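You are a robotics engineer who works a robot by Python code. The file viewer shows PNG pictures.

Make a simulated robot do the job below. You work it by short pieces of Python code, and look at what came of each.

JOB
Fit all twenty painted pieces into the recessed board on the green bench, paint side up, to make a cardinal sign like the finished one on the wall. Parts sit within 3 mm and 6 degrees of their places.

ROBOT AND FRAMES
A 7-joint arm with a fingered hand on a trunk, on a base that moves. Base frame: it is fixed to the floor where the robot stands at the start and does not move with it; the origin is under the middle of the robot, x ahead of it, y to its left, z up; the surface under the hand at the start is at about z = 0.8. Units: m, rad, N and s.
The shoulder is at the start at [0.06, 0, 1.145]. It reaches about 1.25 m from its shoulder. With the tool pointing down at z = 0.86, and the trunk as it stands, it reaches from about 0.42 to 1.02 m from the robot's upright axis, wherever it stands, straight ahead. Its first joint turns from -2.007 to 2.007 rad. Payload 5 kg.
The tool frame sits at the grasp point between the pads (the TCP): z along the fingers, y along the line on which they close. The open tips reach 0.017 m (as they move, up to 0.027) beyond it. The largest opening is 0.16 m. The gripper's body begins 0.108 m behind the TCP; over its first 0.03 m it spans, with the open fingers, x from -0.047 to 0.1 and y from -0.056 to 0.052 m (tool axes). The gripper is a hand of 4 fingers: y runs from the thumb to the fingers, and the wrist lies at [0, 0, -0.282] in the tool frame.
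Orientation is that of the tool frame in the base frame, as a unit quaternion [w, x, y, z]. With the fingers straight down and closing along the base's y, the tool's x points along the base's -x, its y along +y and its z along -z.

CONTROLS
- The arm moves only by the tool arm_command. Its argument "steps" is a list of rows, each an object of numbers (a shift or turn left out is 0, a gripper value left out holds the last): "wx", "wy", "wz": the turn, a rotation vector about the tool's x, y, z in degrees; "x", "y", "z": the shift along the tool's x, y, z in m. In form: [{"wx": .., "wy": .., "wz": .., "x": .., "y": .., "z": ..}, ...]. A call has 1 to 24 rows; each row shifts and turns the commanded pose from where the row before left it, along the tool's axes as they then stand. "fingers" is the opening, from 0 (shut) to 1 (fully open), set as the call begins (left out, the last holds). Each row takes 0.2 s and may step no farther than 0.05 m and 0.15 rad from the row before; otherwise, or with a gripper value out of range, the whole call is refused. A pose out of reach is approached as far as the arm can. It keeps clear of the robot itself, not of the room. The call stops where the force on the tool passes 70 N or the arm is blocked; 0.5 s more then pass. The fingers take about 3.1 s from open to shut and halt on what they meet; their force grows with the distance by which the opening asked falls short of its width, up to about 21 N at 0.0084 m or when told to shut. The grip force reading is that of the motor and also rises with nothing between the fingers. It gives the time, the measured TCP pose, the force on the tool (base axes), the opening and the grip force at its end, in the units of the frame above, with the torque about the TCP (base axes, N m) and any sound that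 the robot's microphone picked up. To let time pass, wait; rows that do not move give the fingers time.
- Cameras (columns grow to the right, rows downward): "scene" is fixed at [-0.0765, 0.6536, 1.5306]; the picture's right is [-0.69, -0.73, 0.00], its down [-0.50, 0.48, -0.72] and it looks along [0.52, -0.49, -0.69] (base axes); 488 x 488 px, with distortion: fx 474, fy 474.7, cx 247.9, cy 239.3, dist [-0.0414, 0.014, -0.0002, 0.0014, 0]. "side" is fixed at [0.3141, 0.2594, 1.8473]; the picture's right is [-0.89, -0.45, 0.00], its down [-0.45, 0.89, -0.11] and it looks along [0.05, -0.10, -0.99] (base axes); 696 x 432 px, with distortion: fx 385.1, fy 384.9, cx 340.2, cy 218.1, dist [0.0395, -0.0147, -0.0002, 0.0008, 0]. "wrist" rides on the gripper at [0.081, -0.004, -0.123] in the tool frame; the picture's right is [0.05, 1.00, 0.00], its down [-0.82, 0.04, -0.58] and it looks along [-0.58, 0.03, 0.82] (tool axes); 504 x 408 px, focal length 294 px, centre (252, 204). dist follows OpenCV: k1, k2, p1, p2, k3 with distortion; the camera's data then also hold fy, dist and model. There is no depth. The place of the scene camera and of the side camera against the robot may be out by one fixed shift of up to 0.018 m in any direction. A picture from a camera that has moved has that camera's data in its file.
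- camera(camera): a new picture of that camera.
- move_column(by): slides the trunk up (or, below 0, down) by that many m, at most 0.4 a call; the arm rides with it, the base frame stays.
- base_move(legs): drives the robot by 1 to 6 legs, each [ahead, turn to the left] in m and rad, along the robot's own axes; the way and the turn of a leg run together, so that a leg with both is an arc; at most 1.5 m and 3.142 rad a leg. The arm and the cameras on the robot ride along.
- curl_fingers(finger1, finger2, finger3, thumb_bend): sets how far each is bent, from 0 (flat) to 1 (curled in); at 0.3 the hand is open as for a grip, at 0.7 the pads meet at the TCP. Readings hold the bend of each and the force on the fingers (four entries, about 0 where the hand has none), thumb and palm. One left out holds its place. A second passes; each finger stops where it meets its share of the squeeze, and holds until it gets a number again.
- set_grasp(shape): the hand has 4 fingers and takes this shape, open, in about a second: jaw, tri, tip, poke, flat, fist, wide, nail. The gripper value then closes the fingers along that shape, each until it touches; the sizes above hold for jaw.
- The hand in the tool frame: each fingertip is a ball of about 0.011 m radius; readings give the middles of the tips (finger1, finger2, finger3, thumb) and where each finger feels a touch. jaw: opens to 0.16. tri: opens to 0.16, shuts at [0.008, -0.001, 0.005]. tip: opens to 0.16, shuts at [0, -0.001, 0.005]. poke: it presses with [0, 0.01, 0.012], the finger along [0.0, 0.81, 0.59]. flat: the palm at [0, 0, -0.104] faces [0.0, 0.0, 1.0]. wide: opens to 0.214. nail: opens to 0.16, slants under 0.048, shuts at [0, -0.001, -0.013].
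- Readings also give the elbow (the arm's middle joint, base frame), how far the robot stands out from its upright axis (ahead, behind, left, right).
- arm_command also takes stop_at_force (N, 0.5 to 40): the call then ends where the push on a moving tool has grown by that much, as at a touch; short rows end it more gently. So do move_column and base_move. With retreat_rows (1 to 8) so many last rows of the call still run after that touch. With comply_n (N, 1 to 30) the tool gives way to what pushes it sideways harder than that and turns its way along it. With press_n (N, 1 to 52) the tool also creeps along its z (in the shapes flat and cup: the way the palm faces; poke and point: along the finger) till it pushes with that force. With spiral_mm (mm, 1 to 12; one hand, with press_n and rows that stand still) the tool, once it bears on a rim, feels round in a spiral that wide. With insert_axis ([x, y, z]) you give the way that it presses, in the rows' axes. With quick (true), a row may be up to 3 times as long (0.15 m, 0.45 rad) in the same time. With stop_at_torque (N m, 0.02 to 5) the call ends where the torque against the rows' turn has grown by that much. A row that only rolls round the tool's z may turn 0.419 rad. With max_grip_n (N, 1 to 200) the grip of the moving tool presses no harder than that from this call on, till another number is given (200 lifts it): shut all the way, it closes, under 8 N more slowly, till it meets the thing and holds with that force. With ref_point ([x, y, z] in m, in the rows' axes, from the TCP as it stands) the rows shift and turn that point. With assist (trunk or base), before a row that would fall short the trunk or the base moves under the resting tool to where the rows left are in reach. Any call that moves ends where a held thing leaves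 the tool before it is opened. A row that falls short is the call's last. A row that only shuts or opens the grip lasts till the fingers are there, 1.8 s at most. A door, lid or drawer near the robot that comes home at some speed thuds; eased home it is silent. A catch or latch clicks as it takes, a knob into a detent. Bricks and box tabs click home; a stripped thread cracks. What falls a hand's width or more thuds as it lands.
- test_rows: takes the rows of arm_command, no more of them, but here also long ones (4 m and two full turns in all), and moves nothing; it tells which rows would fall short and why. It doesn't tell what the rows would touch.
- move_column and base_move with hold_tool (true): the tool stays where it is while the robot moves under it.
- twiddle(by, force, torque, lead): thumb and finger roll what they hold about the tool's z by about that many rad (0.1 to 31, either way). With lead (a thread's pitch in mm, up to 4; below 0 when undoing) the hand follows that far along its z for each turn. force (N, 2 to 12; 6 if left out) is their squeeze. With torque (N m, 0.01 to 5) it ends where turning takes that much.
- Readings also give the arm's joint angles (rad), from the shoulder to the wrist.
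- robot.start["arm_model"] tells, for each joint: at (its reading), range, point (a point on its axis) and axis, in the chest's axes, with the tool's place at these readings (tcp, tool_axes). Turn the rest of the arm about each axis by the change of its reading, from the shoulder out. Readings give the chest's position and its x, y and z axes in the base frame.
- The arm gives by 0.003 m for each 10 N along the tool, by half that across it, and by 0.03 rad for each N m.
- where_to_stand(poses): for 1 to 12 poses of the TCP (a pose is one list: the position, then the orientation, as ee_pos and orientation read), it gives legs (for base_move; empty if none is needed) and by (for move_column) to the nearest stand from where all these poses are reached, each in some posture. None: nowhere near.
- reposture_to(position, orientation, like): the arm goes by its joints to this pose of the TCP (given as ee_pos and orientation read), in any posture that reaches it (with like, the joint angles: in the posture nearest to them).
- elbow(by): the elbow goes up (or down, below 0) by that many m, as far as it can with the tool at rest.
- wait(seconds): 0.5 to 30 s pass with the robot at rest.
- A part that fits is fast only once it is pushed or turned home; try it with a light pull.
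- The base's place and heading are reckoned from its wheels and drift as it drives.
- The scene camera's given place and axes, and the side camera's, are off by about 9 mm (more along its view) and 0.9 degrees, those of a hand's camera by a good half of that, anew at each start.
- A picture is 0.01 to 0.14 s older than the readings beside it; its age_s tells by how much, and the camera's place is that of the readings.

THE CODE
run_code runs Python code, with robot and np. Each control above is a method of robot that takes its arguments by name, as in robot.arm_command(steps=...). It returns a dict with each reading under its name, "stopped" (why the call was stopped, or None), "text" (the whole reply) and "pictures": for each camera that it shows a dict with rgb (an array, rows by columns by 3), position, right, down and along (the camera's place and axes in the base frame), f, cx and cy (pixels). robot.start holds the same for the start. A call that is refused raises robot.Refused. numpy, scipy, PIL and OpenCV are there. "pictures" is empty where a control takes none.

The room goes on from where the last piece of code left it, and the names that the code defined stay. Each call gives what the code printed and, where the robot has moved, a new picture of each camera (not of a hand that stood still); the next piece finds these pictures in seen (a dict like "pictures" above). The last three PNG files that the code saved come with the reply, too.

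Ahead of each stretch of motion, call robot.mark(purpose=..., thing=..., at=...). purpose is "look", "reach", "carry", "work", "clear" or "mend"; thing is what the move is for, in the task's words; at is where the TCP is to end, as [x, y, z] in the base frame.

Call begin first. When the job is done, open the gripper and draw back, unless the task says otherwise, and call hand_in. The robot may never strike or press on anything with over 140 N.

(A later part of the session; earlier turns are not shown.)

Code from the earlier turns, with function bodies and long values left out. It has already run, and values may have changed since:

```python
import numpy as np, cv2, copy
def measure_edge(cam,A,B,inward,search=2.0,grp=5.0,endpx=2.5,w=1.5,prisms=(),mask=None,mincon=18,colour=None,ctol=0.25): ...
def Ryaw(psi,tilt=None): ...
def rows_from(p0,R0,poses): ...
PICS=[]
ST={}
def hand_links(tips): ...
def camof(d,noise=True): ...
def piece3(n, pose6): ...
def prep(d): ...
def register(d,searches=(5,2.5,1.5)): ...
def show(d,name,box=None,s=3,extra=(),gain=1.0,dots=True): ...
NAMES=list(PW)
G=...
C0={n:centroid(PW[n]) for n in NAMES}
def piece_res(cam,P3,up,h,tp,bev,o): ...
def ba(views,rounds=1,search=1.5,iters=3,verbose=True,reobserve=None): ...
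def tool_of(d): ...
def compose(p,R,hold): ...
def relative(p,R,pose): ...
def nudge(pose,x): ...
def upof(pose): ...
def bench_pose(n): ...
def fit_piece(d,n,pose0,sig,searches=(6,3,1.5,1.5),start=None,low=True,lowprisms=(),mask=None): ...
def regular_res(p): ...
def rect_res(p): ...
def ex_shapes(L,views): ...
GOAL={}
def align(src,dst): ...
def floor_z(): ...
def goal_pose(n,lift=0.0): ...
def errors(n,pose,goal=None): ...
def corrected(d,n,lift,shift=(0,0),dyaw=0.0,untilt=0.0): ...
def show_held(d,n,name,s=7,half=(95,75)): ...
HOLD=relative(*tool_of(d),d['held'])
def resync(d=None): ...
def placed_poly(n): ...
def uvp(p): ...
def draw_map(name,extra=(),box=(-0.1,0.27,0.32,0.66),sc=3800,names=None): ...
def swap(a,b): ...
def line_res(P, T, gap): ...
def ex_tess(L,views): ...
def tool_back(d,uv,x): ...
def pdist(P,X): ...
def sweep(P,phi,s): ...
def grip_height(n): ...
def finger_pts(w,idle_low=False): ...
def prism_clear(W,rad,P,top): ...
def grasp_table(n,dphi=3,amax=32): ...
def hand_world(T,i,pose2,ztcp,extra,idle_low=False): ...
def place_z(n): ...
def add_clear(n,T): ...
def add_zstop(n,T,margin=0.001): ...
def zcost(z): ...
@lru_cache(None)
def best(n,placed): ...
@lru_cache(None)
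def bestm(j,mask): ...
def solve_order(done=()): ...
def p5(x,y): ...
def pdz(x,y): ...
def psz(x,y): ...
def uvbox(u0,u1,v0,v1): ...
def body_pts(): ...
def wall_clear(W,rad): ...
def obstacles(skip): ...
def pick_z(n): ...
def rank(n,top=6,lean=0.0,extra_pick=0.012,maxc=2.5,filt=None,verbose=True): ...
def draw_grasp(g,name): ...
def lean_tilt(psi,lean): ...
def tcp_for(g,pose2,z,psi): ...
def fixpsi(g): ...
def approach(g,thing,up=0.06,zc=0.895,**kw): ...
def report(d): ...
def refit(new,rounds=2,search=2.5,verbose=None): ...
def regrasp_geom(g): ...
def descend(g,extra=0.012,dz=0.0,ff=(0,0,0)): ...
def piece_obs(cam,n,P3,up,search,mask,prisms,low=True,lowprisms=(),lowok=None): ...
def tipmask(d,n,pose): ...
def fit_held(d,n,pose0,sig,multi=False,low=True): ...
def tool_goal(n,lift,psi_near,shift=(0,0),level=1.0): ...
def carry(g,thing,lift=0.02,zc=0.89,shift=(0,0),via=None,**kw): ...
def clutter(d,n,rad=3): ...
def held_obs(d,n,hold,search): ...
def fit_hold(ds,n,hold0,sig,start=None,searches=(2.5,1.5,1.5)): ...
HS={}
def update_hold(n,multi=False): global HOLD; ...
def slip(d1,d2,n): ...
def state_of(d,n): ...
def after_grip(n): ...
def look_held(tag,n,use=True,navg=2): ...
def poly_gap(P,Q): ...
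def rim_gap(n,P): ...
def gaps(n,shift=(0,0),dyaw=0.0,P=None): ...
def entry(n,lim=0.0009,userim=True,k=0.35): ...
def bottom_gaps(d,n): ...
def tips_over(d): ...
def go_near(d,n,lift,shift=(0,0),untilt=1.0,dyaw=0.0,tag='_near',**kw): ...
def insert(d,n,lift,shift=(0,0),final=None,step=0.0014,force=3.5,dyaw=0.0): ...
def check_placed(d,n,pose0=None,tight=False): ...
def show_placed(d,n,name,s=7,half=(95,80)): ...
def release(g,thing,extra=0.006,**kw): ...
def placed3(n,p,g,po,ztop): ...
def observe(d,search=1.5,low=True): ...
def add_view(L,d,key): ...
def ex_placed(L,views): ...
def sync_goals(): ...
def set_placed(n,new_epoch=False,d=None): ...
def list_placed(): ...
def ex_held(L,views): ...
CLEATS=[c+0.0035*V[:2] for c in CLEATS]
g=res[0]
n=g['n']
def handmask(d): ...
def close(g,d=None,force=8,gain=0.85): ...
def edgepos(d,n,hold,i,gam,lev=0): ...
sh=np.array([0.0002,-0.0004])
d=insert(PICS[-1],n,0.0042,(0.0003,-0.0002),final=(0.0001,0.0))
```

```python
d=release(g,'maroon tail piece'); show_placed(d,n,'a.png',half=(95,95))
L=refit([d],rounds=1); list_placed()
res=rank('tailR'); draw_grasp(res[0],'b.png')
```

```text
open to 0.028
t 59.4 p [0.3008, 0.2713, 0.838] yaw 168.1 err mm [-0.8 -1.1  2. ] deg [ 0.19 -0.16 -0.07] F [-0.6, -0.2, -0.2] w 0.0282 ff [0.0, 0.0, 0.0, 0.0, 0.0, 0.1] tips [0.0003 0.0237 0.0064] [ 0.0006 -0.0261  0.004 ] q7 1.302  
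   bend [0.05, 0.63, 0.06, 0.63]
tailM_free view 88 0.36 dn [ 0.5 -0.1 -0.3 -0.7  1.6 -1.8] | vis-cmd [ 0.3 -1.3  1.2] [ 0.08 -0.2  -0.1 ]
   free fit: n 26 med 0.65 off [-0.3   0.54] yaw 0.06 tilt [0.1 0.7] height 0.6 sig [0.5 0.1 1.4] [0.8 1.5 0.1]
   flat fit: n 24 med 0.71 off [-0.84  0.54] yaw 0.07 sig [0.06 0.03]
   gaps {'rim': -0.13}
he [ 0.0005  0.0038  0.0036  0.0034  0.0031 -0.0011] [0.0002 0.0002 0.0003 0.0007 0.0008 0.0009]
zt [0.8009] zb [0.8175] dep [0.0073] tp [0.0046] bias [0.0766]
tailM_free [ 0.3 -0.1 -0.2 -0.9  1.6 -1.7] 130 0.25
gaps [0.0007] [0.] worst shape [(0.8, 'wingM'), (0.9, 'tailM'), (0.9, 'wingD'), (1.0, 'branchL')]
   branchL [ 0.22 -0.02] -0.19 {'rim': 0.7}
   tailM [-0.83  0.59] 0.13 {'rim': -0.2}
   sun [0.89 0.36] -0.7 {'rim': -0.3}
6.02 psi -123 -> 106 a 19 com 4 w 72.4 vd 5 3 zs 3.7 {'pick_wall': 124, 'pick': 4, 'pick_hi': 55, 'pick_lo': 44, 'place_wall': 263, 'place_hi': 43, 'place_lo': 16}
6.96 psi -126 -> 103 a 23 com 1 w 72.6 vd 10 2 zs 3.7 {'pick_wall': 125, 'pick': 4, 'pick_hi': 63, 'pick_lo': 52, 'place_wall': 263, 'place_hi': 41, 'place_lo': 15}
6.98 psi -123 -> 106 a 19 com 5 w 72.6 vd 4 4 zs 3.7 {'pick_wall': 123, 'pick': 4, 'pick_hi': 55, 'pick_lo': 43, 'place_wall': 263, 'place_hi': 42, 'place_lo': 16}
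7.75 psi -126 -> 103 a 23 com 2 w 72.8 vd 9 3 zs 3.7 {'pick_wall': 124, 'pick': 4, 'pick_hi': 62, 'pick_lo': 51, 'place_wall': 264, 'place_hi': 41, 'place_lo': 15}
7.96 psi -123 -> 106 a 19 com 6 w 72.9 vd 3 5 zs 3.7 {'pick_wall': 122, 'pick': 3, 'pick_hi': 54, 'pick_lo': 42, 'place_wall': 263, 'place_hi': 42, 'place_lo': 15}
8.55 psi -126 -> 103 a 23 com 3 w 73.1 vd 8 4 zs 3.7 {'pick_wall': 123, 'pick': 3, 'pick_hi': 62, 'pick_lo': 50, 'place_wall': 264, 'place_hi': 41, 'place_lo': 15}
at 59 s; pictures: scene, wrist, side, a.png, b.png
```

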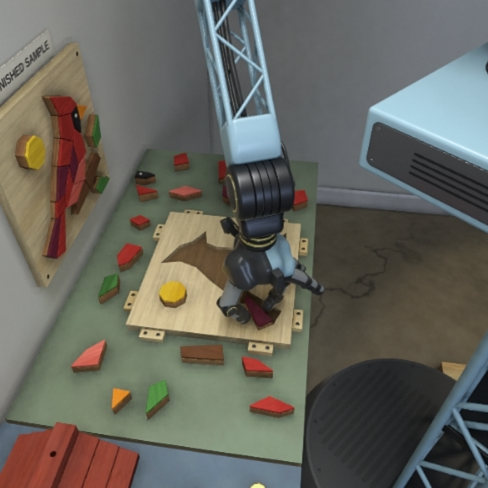

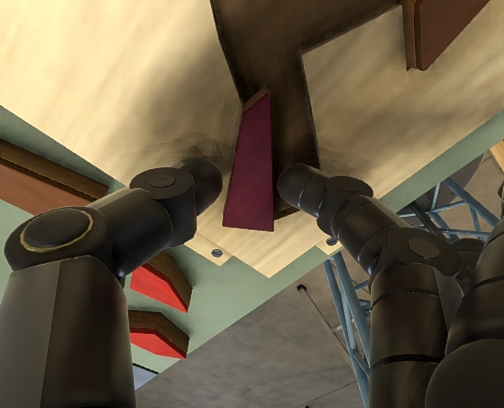

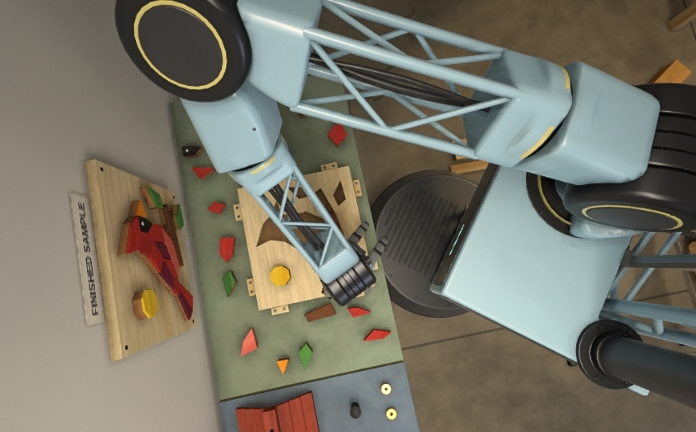

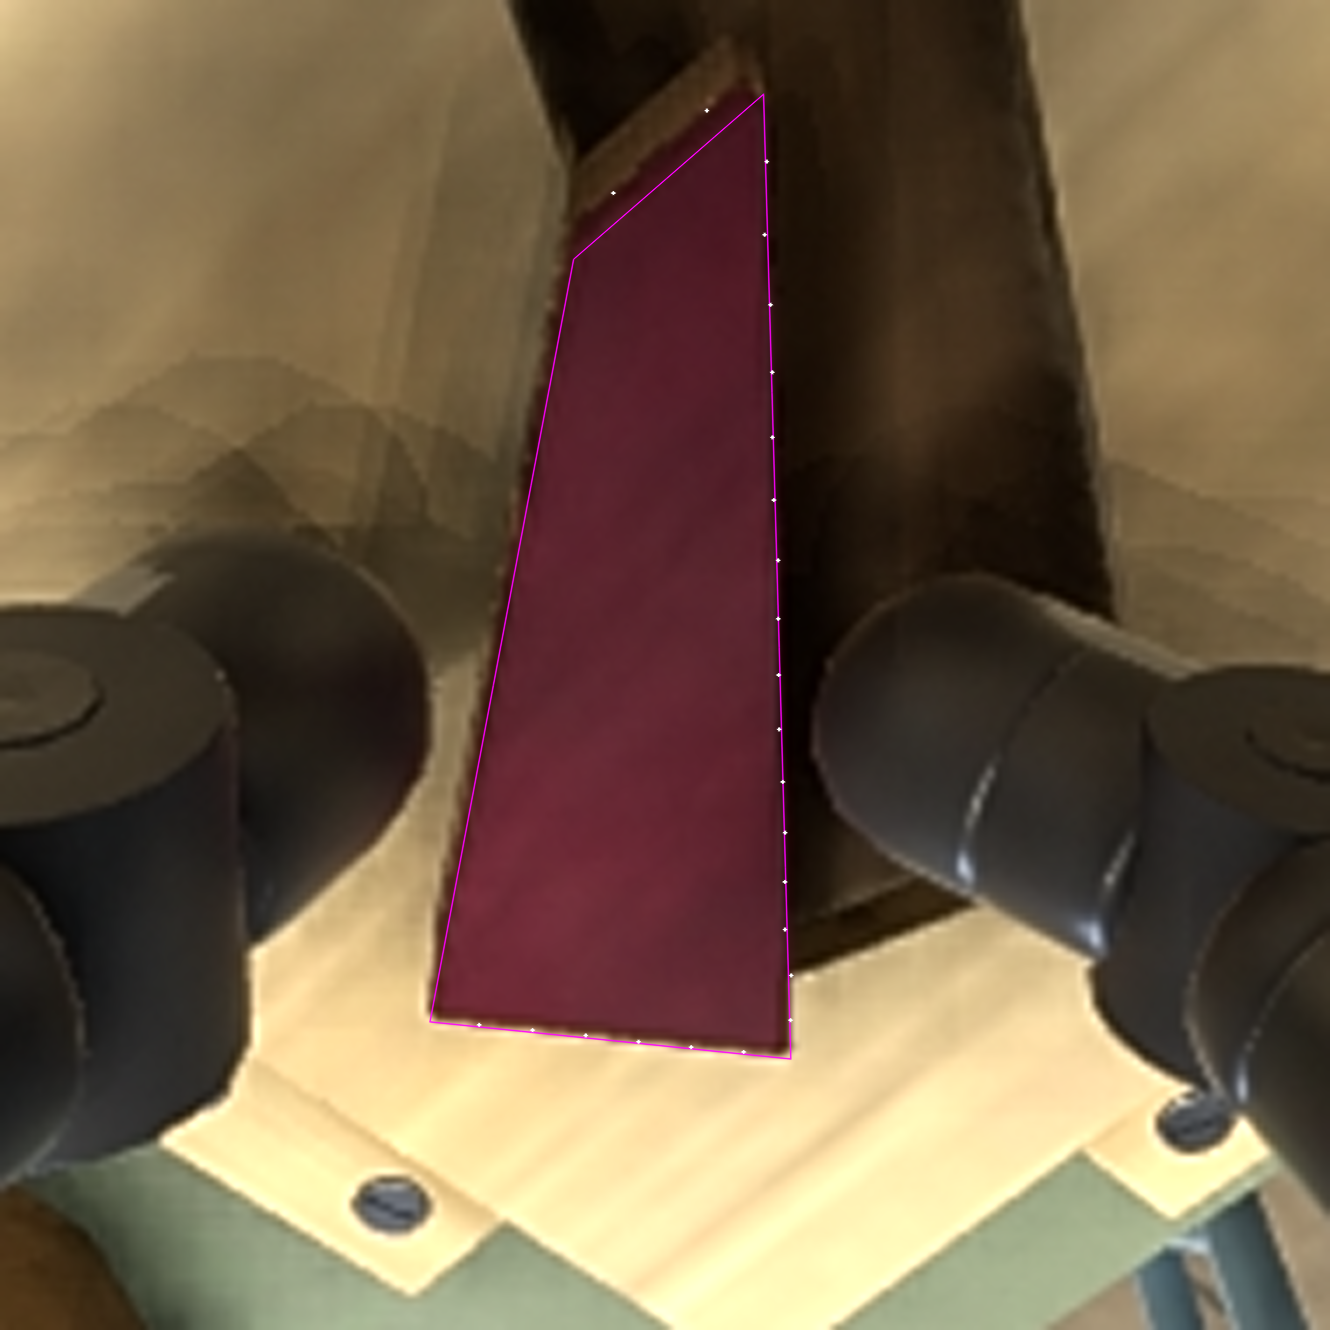

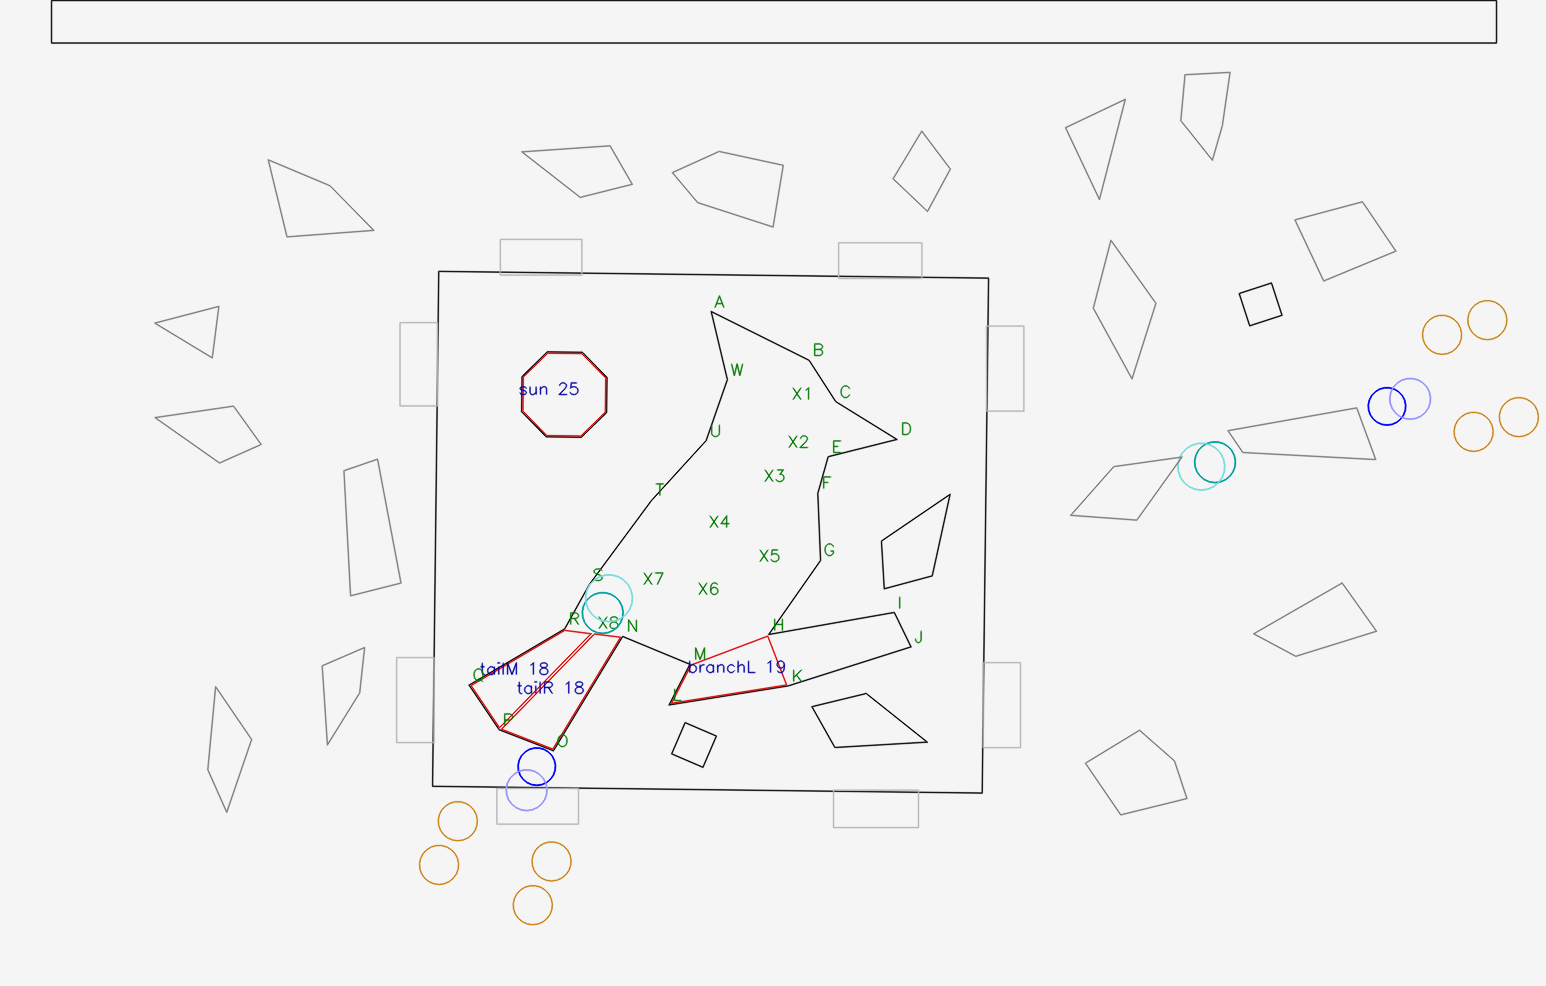

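```python
s=open('lib5.py').read(); s=s[s.index('def add_view'):s.index('def tool_of')].replace("'zb','dep'],lambda","'zb','depv'],lambda").replace("L.prior('dep',[.006],[.002])","L.prior('dep',[.0065],[.0008]); L.prior('depv',[.007],[.002])")
exec(s); _add_view=add_view; open('lib5b.py','w').write(s)
s17=open('lib17.py').read(); s=s17[s17.index('def add_view'):s17.index('def ex_placed')]; exec(s)
def ex_placed(L,views):
    for n in NAMES:
        if 'po'+n in G:
            if PRIORPO.get(n,True): L.prior('po'+n,np.zeros(3),[.0004,.0004,.03] if n=='sun' else [.0008,.0008,.03])
            else: L.prior('po'+n,G['po'+n],[.001,.001,.03])
PRIORPO={}; EXTRA=[ex_shapes,ex_held,ex_tess,ex_placed]; G['depv']=G['dep'].copy()
L=refit([PICS[-1]],rounds=2,search=1.5); print(L.sig('dep'),G['depv']); list_placed()
s=open('lib10.py').read().replace("-235<a-az0<150 and -235<b-az1<150","YR[0]<a-az0<YR[1] and YR[0]<b-az1<YR[1]"); open('lib10.py','w').write(s); keep=CLEATS; exec(s); CLEATS=keep; YR=[-305,150]
def test_plan(g):
    n=g['n']; a=tcp_for(g,np.r_[C0[n],0],pick_z(n),g['psi0']); b=tcp_for(g,GOAL[n],place_z(n),g['psi1']); t0_,t1_=lean_tilt(g['psi0'],g['lean']),lean_tilt(g['psi1'],g['lean'])
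    up=lambda p:np.r_[p[:2],0.895]; poses=[(up(ST['cp']),ST['cR'])]
    for k in range(1,7): f=k/6; poses.append((up(ST['cp'])*(1-f)+up(a)*f,Ryaw(ST['psi']*(1-f)+g['psi0']*f,t0_*f)))
    poses+=[(a,Ryaw(g['psi0'],t0_)),(up(a),Ryaw(g['psi0'],t0_))]
    for k in range(1,7): f=k/6; poses.append((up(a)*(1-f)+up(b)*f,Ryaw(g['psi0']*(1-f)+g['psi1']*f,t0_*(1-f)+t1_*f)))
    poses.append((b,Ryaw(g['psi1'],t1_)))
    print(robot.test_rows(steps=rows_from(ST['cp'],ST['cR'],poses))['text'].split('\n')[0])
print(ST['r']['joint angles'],ST['r']['elbow'])
res=rank('tailR',extra_pick=0.009); test_plan(res[0])
```

```text
he [ 0.0005  0.0038  0.0035  0.0034  0.0031 -0.0011] [0.0002 0.0002 0.0003 0.0007 0.0008 0.0009]
zt [0.8009] zb [0.8175] dep [0.006] tp [0.0046] bias [0.0926]
tailM_free [ 0.4 -0.2 -0.2 -1.   1.4 -1.7] 131 0.25
gaps [0.0007] [0.0001] worst shape [(0.8, 'wingM'), (0.9, 'tailM'), (0.9, 'wingD'), (1.0, 'branchL')]
[0.0002] [0.0075]
   branchL [-0.74  0.27] -0.2 {'rim': 0.3}
   tailM [0.24 0.49] 0.07 {'rim': 0.2}
   sun [-0.17  0.15] -0.03 {'rim': 0.5}
[-0.178, 1.309, 0.606, 2.354, 0.977, -0.747, 1.302] [0.5389, 0.1119, 1.4788]
5.28 psi -123 -> -254 a 19 com 4 w 72.4 vd 5 3 zs 2.3 {'pick_wall': 124, 'pick': 5, 'pick_hi': 55, 'pick_lo': 44, 'place_wall': 263, 'place_hi': 43, 'place_lo': 16}
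5.55 psi -123 -> -254 a 19 com 5 w 72.6 vd 4 4 zs 2.3 {'pick_wall': 123, 'pick': 5, 'pick_hi': 55, 'pick_lo': 43, 'place_wall': 263, 'place_hi': 42, 'place_lo': 16}
6.22 psi -126 -> -257 a 23 com 1 w 72.6 vd 10 2 zs 2.3 {'pick_wall': 125, 'pick': 5, 'pick_hi': 63, 'pick_lo': 52, 'place_wall': 263, 'place_hi': 41, 'place_lo': 15}
6.32 psi -126 -> -257 a 23 com 2 w 72.9 vd 9 3 zs 2.3 {'pick_wall': 124, 'pick': 5, 'pick_hi': 62, 'pick_lo': 51, 'place_wall': 264, 'place_hi': 41, 'place_lo': 15}
6.49 psi -123 -> -254 a 19 com 6 w 72.9 vd 3 5 zs 2.3 {'pick_wall': 122, 'pick': 4, 'pick_hi': 54, 'pick_lo': 42, 'place_wall': 263, 'place_hi': 42, 'place_lo': 15}
7.06 psi -126 -> -257 a 23 com 3 w 73.1 vd 8 4 zs 2.3 {'pick_wall': 123, 'pick': 4, 'pick_hi': 62, 'pick_lo': 50, 'place_wall': 264, 'place_hi': 41, 'place_lo': 15}
every row is in reach
at 59 s; pictures: scene, wrist, side
```

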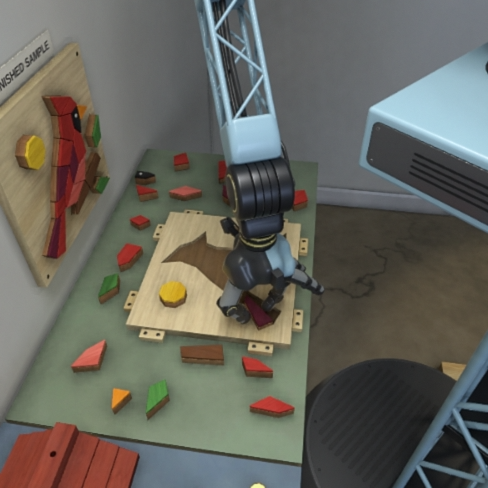

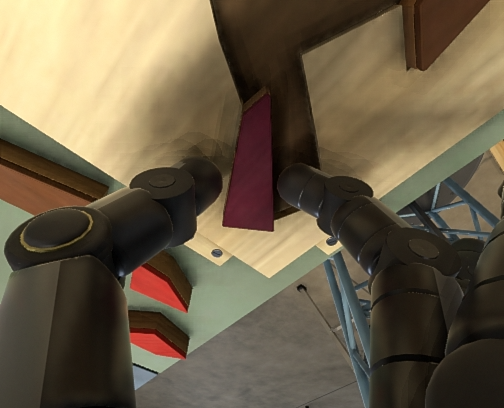

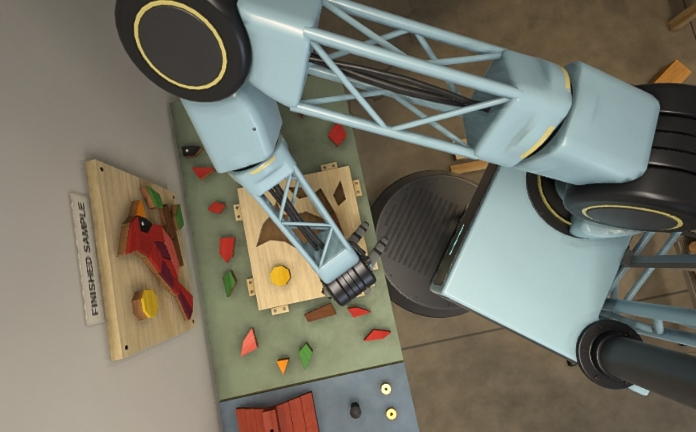

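```python
g=res[0]; n=g['n']
robot.mark(purpose='clear',thing='maroon tail piece',at=[float(ST['cp'][0]),float(ST['cp'][1]),0.895])
d=approach(g,'red tail piece',fingers=(g['w']+0.009)/0.16)
L=refit([d],rounds=2,search=3); report(d); show(d,'a.png'); print(G['h'+n+'_'],ST['r']['joint angles'])
```

```text
t 63.3 p [0.6991, 0.0027, 0.8861] yaw -123.0 err mm [ 1.  -1.4  3.2] deg [ 0.31 -0.09 -0.03] F [-0.2, -0.8, 0.2] w 0.0804 ff [0.0, 0.0, 0.1, 0.0, 0.0, 0.0] tips [0.0002 0.0509 0.0061] [-0.0006 -0.0537  0.0043] q7 -0.056  
tailR_pre view 83 0.57 dn [-0.2 -1.5 -0.2 -4.8  0.8  2.7] | vis-cmd [-0.6 -0.5  2.1] [-0.09 -0.04 -0.16]
he [ 0.0005  0.0037  0.0035  0.0031  0.0028 -0.0006] [0.0002 0.0002 0.0003 0.0006 0.0008 0.0008]
zt [0.8009] zb [0.8175] dep [0.006] tp [0.0046] bias [0.0953]
tailR_pre [-0.1 -0.6 -0.2 -1.7  0.3  2.4] 112 0.33
gaps [0.0007] [0.0001] worst shape [(0.7, 'wingM'), (0.8, 'wingD'), (0.9, 'tailM'), (1.0, 'branchL')]
tailR_pre view 83 0.57 dn [-0.1 -0.6 -0.2 -1.7  0.3  2.4] | vis-cmd [-0.8 -0.8  2.3] [ 0.08 -0.1  -0.17]
[0.018] [-0.244, 1.087, -0.309, 1.777, 0.773, 0.403, -0.056]
at 63 s; pictures: scene, wrist, side, a.png
```

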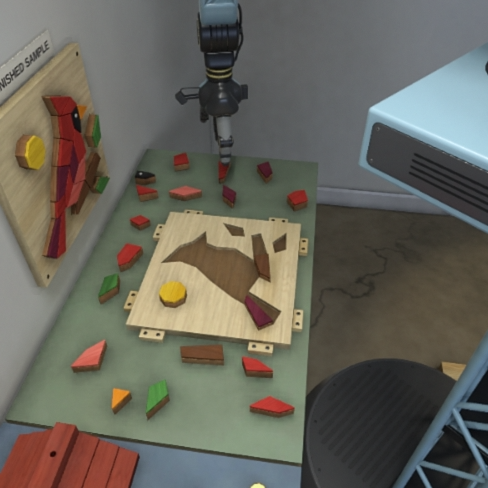

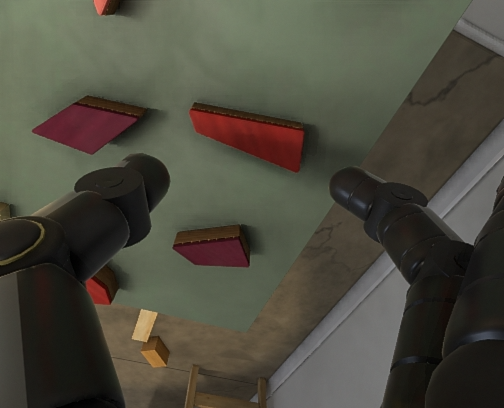

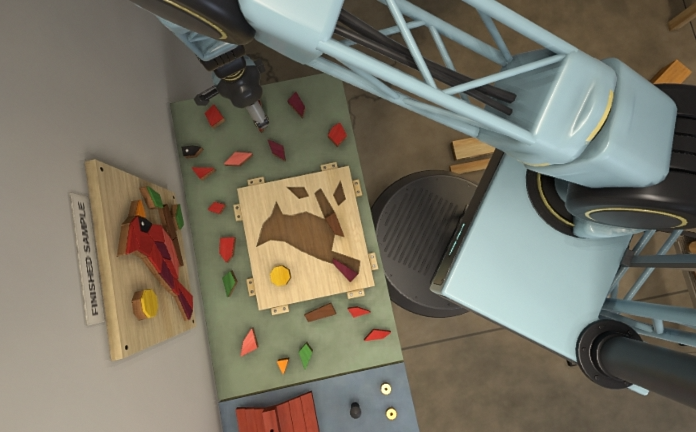

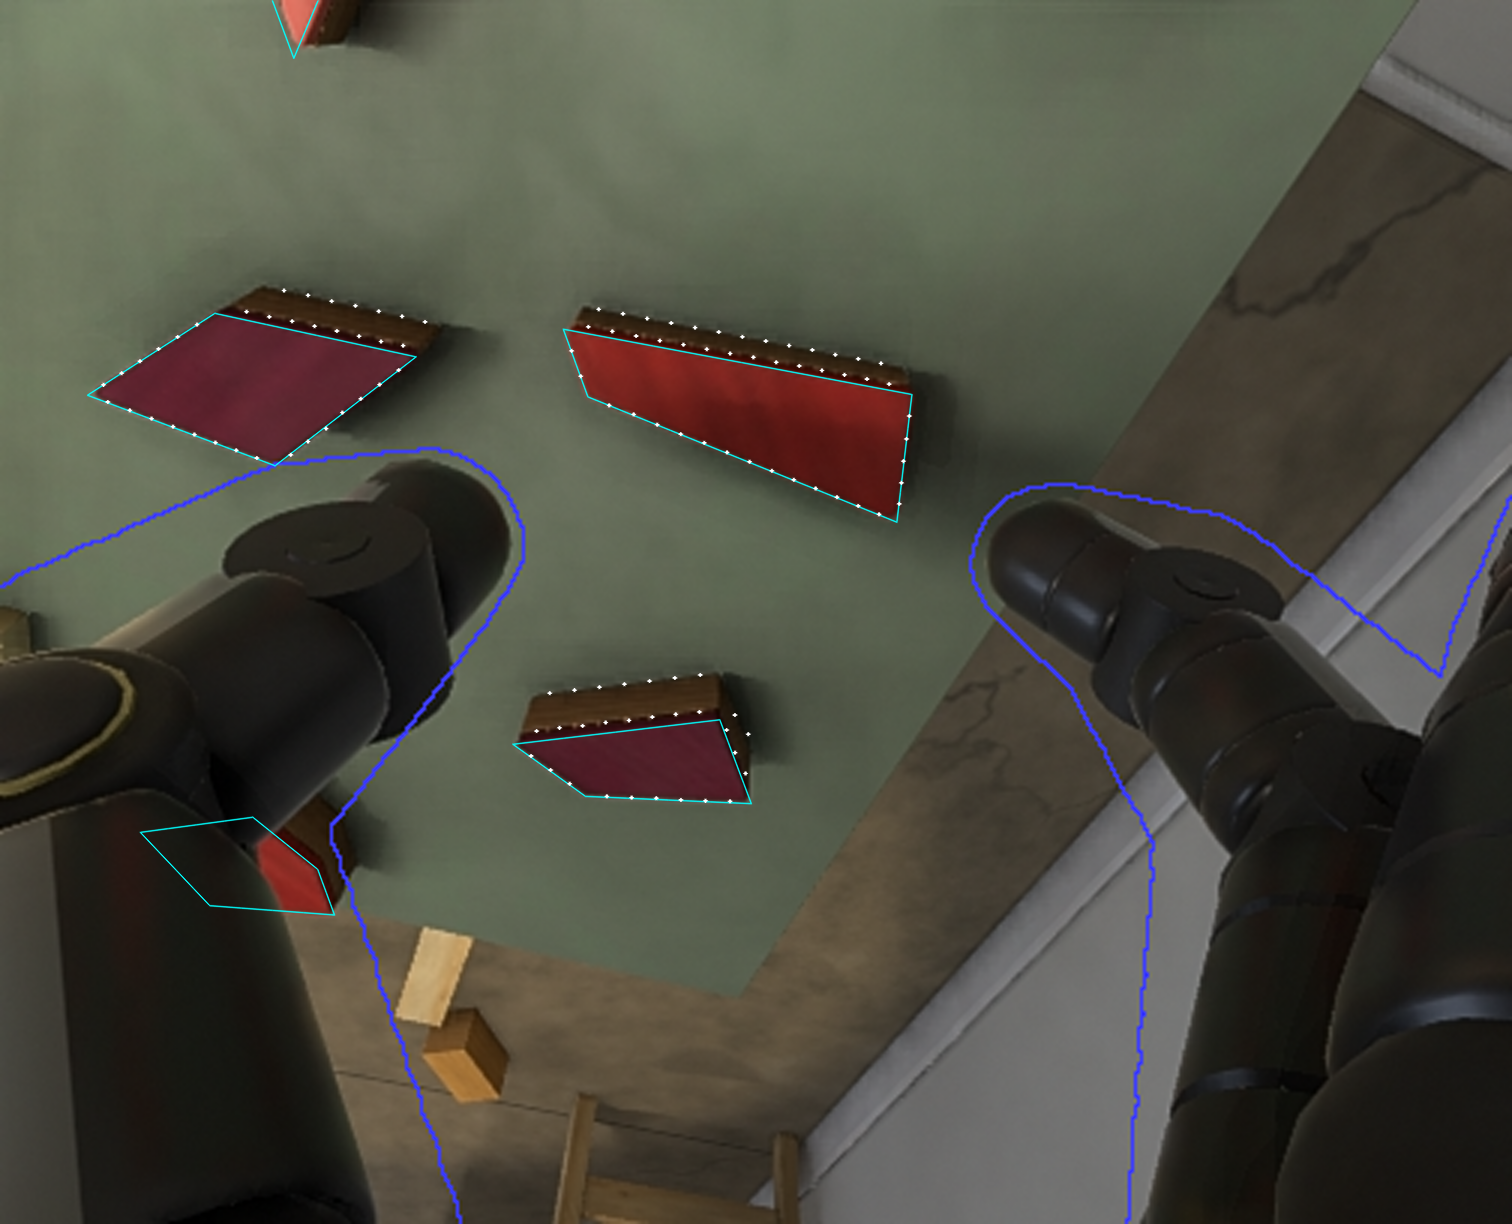

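```python
d=descend(g,extra=0.009,ff=(0.0005,0.0005,-0.0014)); L=refit([d],rounds=1); show(d,'a.png',(100,60,420,300),4,gain=1.5)
```

```text
pinch: w 72.4 angle 19 com 4.1
t 65.1 p [0.6962, 0.0041, 0.8226] yaw -123.1 err mm [-1.1 -1.1  1.1] deg [ 0.31 -0.09 -0.13] F [-0.4, 0.0, -0.2] w 0.0804 ff [0.0, 0.1, 0.0, 0.1, 0.1, 0.0] tips [0.0002 0.0509 0.0061] [-0.0006 -0.0537  0.0043] q7 -0.075  
tailR_low view 77 0.37 dn [ 0.4  0.6  0.5 -1.6 -1.7  2.7] | vis-cmd [-2.6 -1.5  1.3] [ 0.18 -0.08 -0.22]
   off the wanted grasp (tool axes) mm [-2.  -1.2  0.1]
he [ 0.0006  0.0037  0.0036  0.0031  0.0029 -0.0006] [0.0002 0.0002 0.0003 0.0006 0.0007 0.0008]
zt [0.8009] zb [0.8175] dep [0.006] tp [0.0046] bias [0.0942]
tailR_low [ 0.2  0.6  0.  -0.2 -0.5  1.5] 116 0.56
gaps [0.0007] [0.0001] worst shape [(0.8, 'wingD'), (0.8, 'wingM'), (0.9, 'tailM'), (1.0, 'branchL')]
at 65 s; pictures: scene, wrist, side, a.png
```

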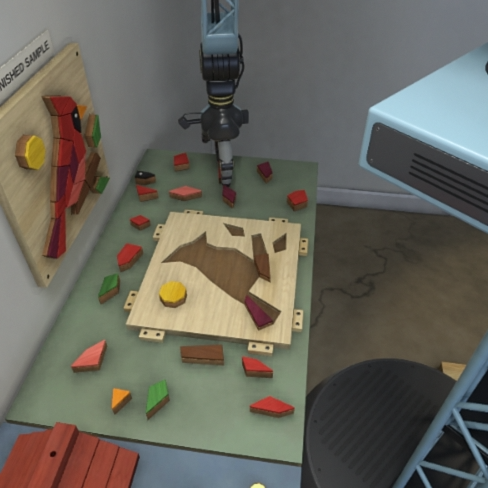

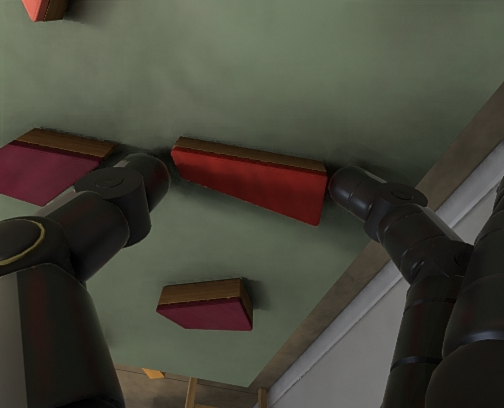

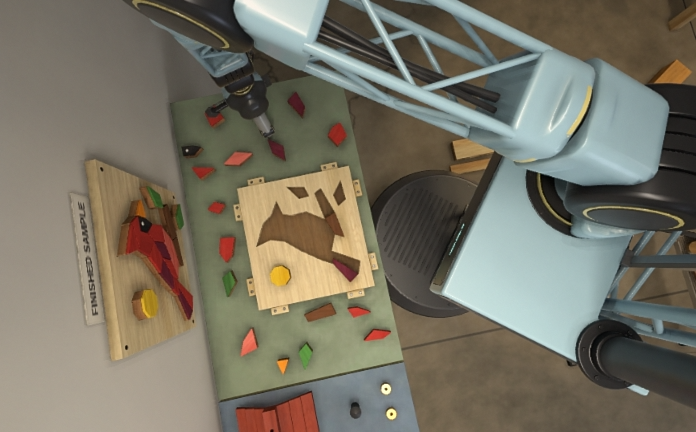

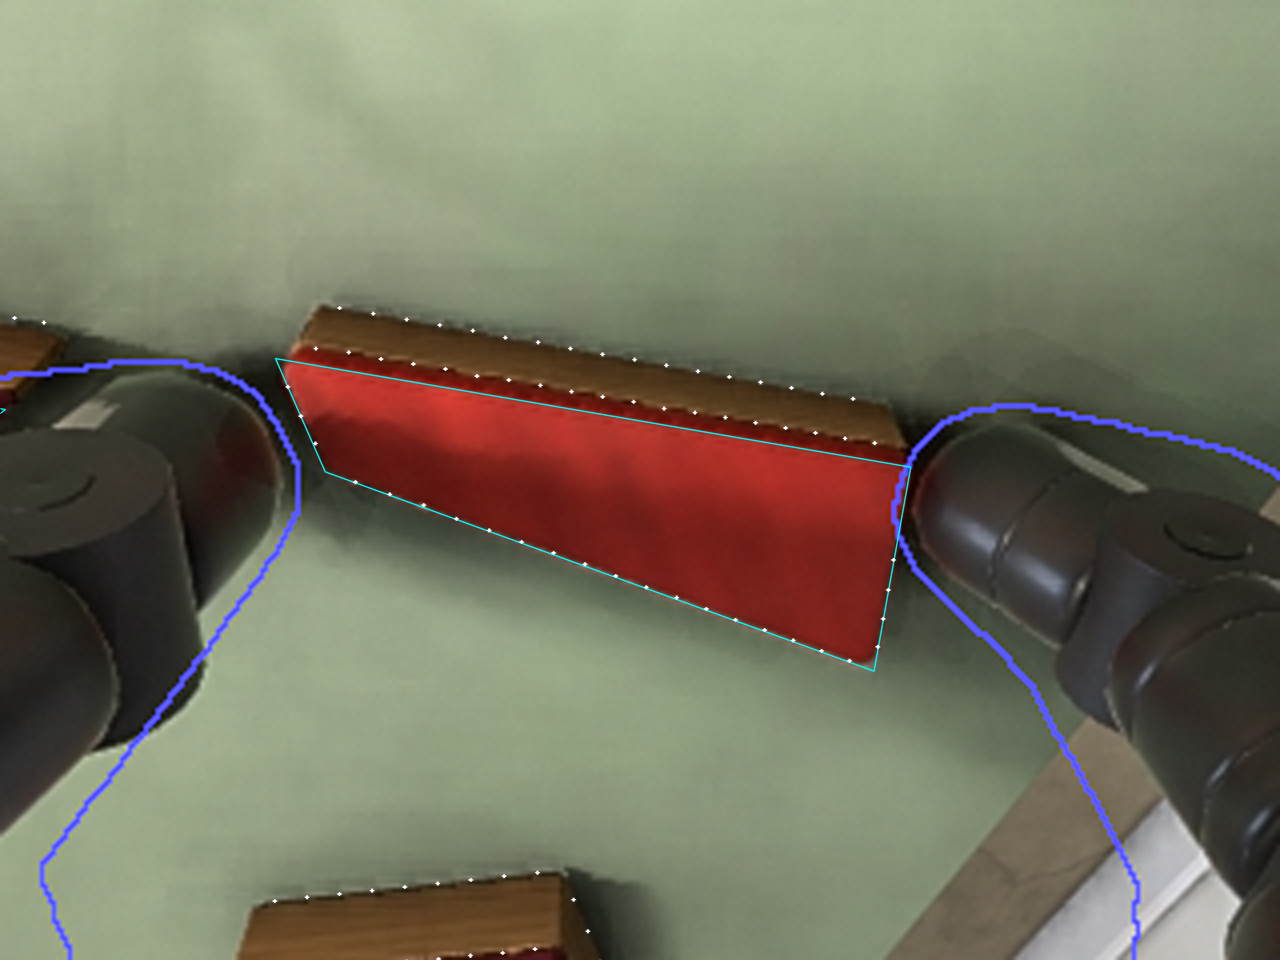

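```python
d=close(g,gain=0.7); show_held(d,n,'a.png',s=7,half=(100,60))
```

```text
pinch: w 72.4 angle 19 com 4.1
   correction (tool axes) [1.7 1.3 0.2]
t 65.6 p [0.6979, 0.0052, 0.8232] yaw -123.1 err mm [-0.8 -0.5  1.8] deg [ 0.31 -0.09 -0.13] F [0.7, 0.0, 0.9] w 0.0804 ff [0.0, 0.0, 0.0, 0.0, 0.0, 0.1] tips [0.0002 0.0509 0.0061] [-0.0006 -0.0537  0.0043] q7 -0.072  
t 67.1 p [0.6977, 0.0051, 0.8232] yaw -123.1 err mm [-1.  -0.6  1.8] deg [ 0.31 -0.09 -0.13] F [0.3, 0.1, -0.9] w 0.0679 ff [0.1, 7.2, 0.1, 0.0, 6.8, 0.1] tips [-0.0011  0.0439  0.0055] [-0.0003 -0.0465  0.0039] q7 -0.072  
    touch [None, [-0.0001, 0.0359, 0.0063], None, [0.003, -0.0378, 0.0048]]
   bend [0.15, 0.53, 0.13, 0.53]
tailR_grip view 34 0.36 dn [-0.1  1.1  0.4 -0.4  0.2 -1. ] | vis-cmd [-1.5 -0.4  2.1] [ 0.3  -0.19 -0.  ]
   hold: n [54] med [0.22] shift [ 0.3 -0.5 -0.1] turn [ 1.  -0.8  0.5] sig [0.1 0.2 0.2] [0.8 0.3 0.4]
at 67 s; pictures: scene, wrist, side, a.png
```

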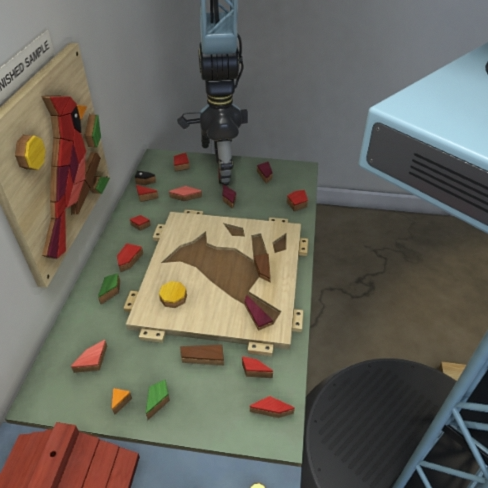

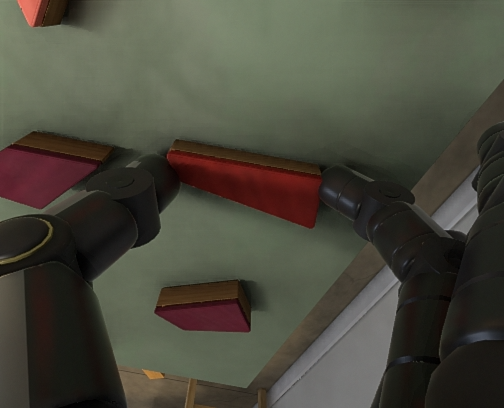

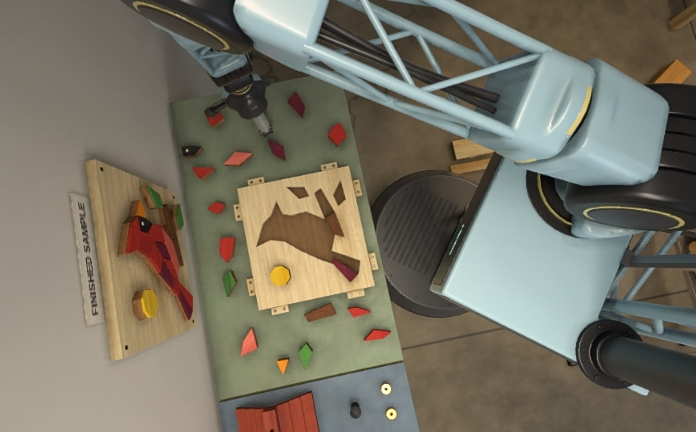

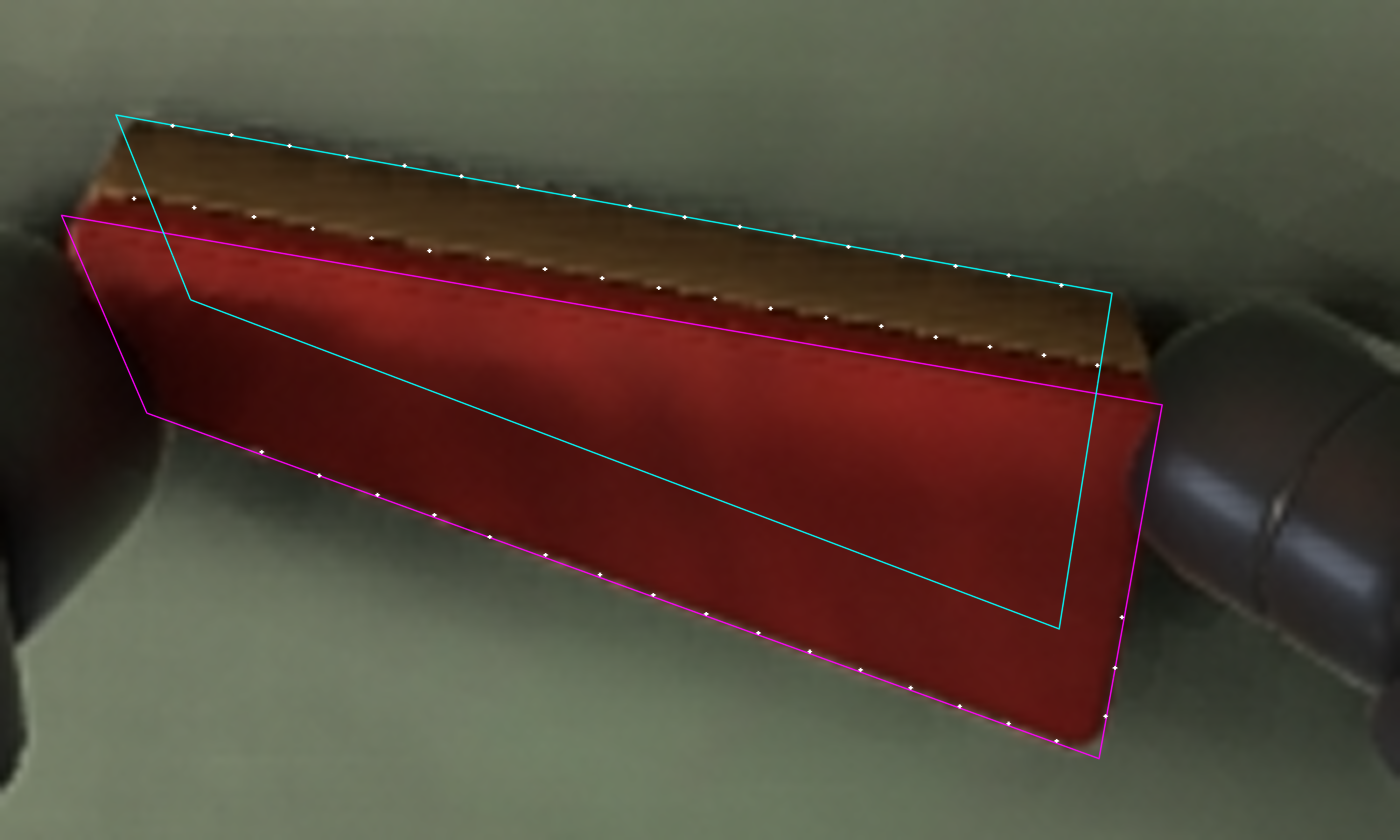

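```python
sh=entry(n)
d=carry(g,'red tail piece',lift=0.025,shift=sh)
L=refit([d],rounds=1); update_hold(n); state_of(d,n); list_placed(); show(d,'a.png'); show_held(d,n,'b.png',s=6,half=(115,80)); print(ST['r']['joint angles'])
```

```text
entry shift [0.4 0.5] {'rim': 1.27, 'tailM': 1.48} at goal {'rim': 0.74, 'tailM': 2.01}
t 72.2 p [0.3096, 0.2433, 0.8602] yaw 106.3 err mm [-0.6 -1.5  1.3] deg [-0.14 -0.06  0.31] F [0.1, 0.0, -0.2] w 0.0677 ff [0.0, 7.0, 0.1, 0.0, 6.7, 0.0] tips [-0.0011  0.0439  0.0055] [-0.0003 -0.0465  0.0039] q7 1.23  
    touch [None, [0.001, 0.0366, 0.0057], None, [0.0033, -0.0367, 0.0033]]
   bend [0.27, 0.53, 0.19, 0.53]
tailR_hover view 122 0.52 dn [-1.  -0.1 -0.1 -1.3  1.3  1.1] | vis-cmd [ 0.4 -1.   1.4] [-0.09  0.05  0.19]
   last picture alone: n [43] med [0.22] shift [ 0.18 -0.18 -0.06] turn [ 0.1 -0.3  0.2]
   hold: n [54, 42] med [0.24, 0.34] shift [ 0.4 -0.4 -0.3] turn [ 1.8 -1.   1. ] sig [0.1 0.2 0.2] [0.7 0.2 0.3]
   OFF mm [ 0.94 -0.65] yaw -0.27 tilt [ 0.3 -0.7] height 26.7 | view sig [0.09 0.08 0.05]
he [ 0.0005  0.0037  0.0035  0.003   0.0031 -0.0006] [0.0002 0.0002 0.0003 0.0006 0.0007 0.0008]
zt [0.8009] zb [0.8174] dep [0.006] tp [0.0046] bias [0.0903]
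tailR_hover [-0.8 -0.  -0.1 -1.2  1.1  0.9] 155 0.42
gaps [0.0007] [0.0001] worst shape [(0.8, 'wingD'), (0.8, 'wingM'), (1.0, 'branchL'), (1.0, 'tailM')]
   hold: n [54, 42] med [0.24, 0.33] shift [ 0.5 -0.5 -0.3] turn [ 1.7 -1.   0.9] sig [0.1 0.2 0.2] [0.7 0.2 0.3]
   OFF mm [ 0.9  -0.63] yaw -0.19 tilt [ 0.2 -0.5] height 26.7 | view sig [0.09 0.08 0.05]
   branchL [-0.8   0.33] -0.46 {'rim': 0.1}
   tailM [0.06 0.45] 0.17 {'rim': 0.2}
   sun [-0.19  0.11] -0.03 {'rim': 0.5}
[-1.045, 1.082, -0.243, 2.396, 2.52, 0.36, 1.23]
at 72 s; pictures: scene, wrist, side, a.png, b.png
```

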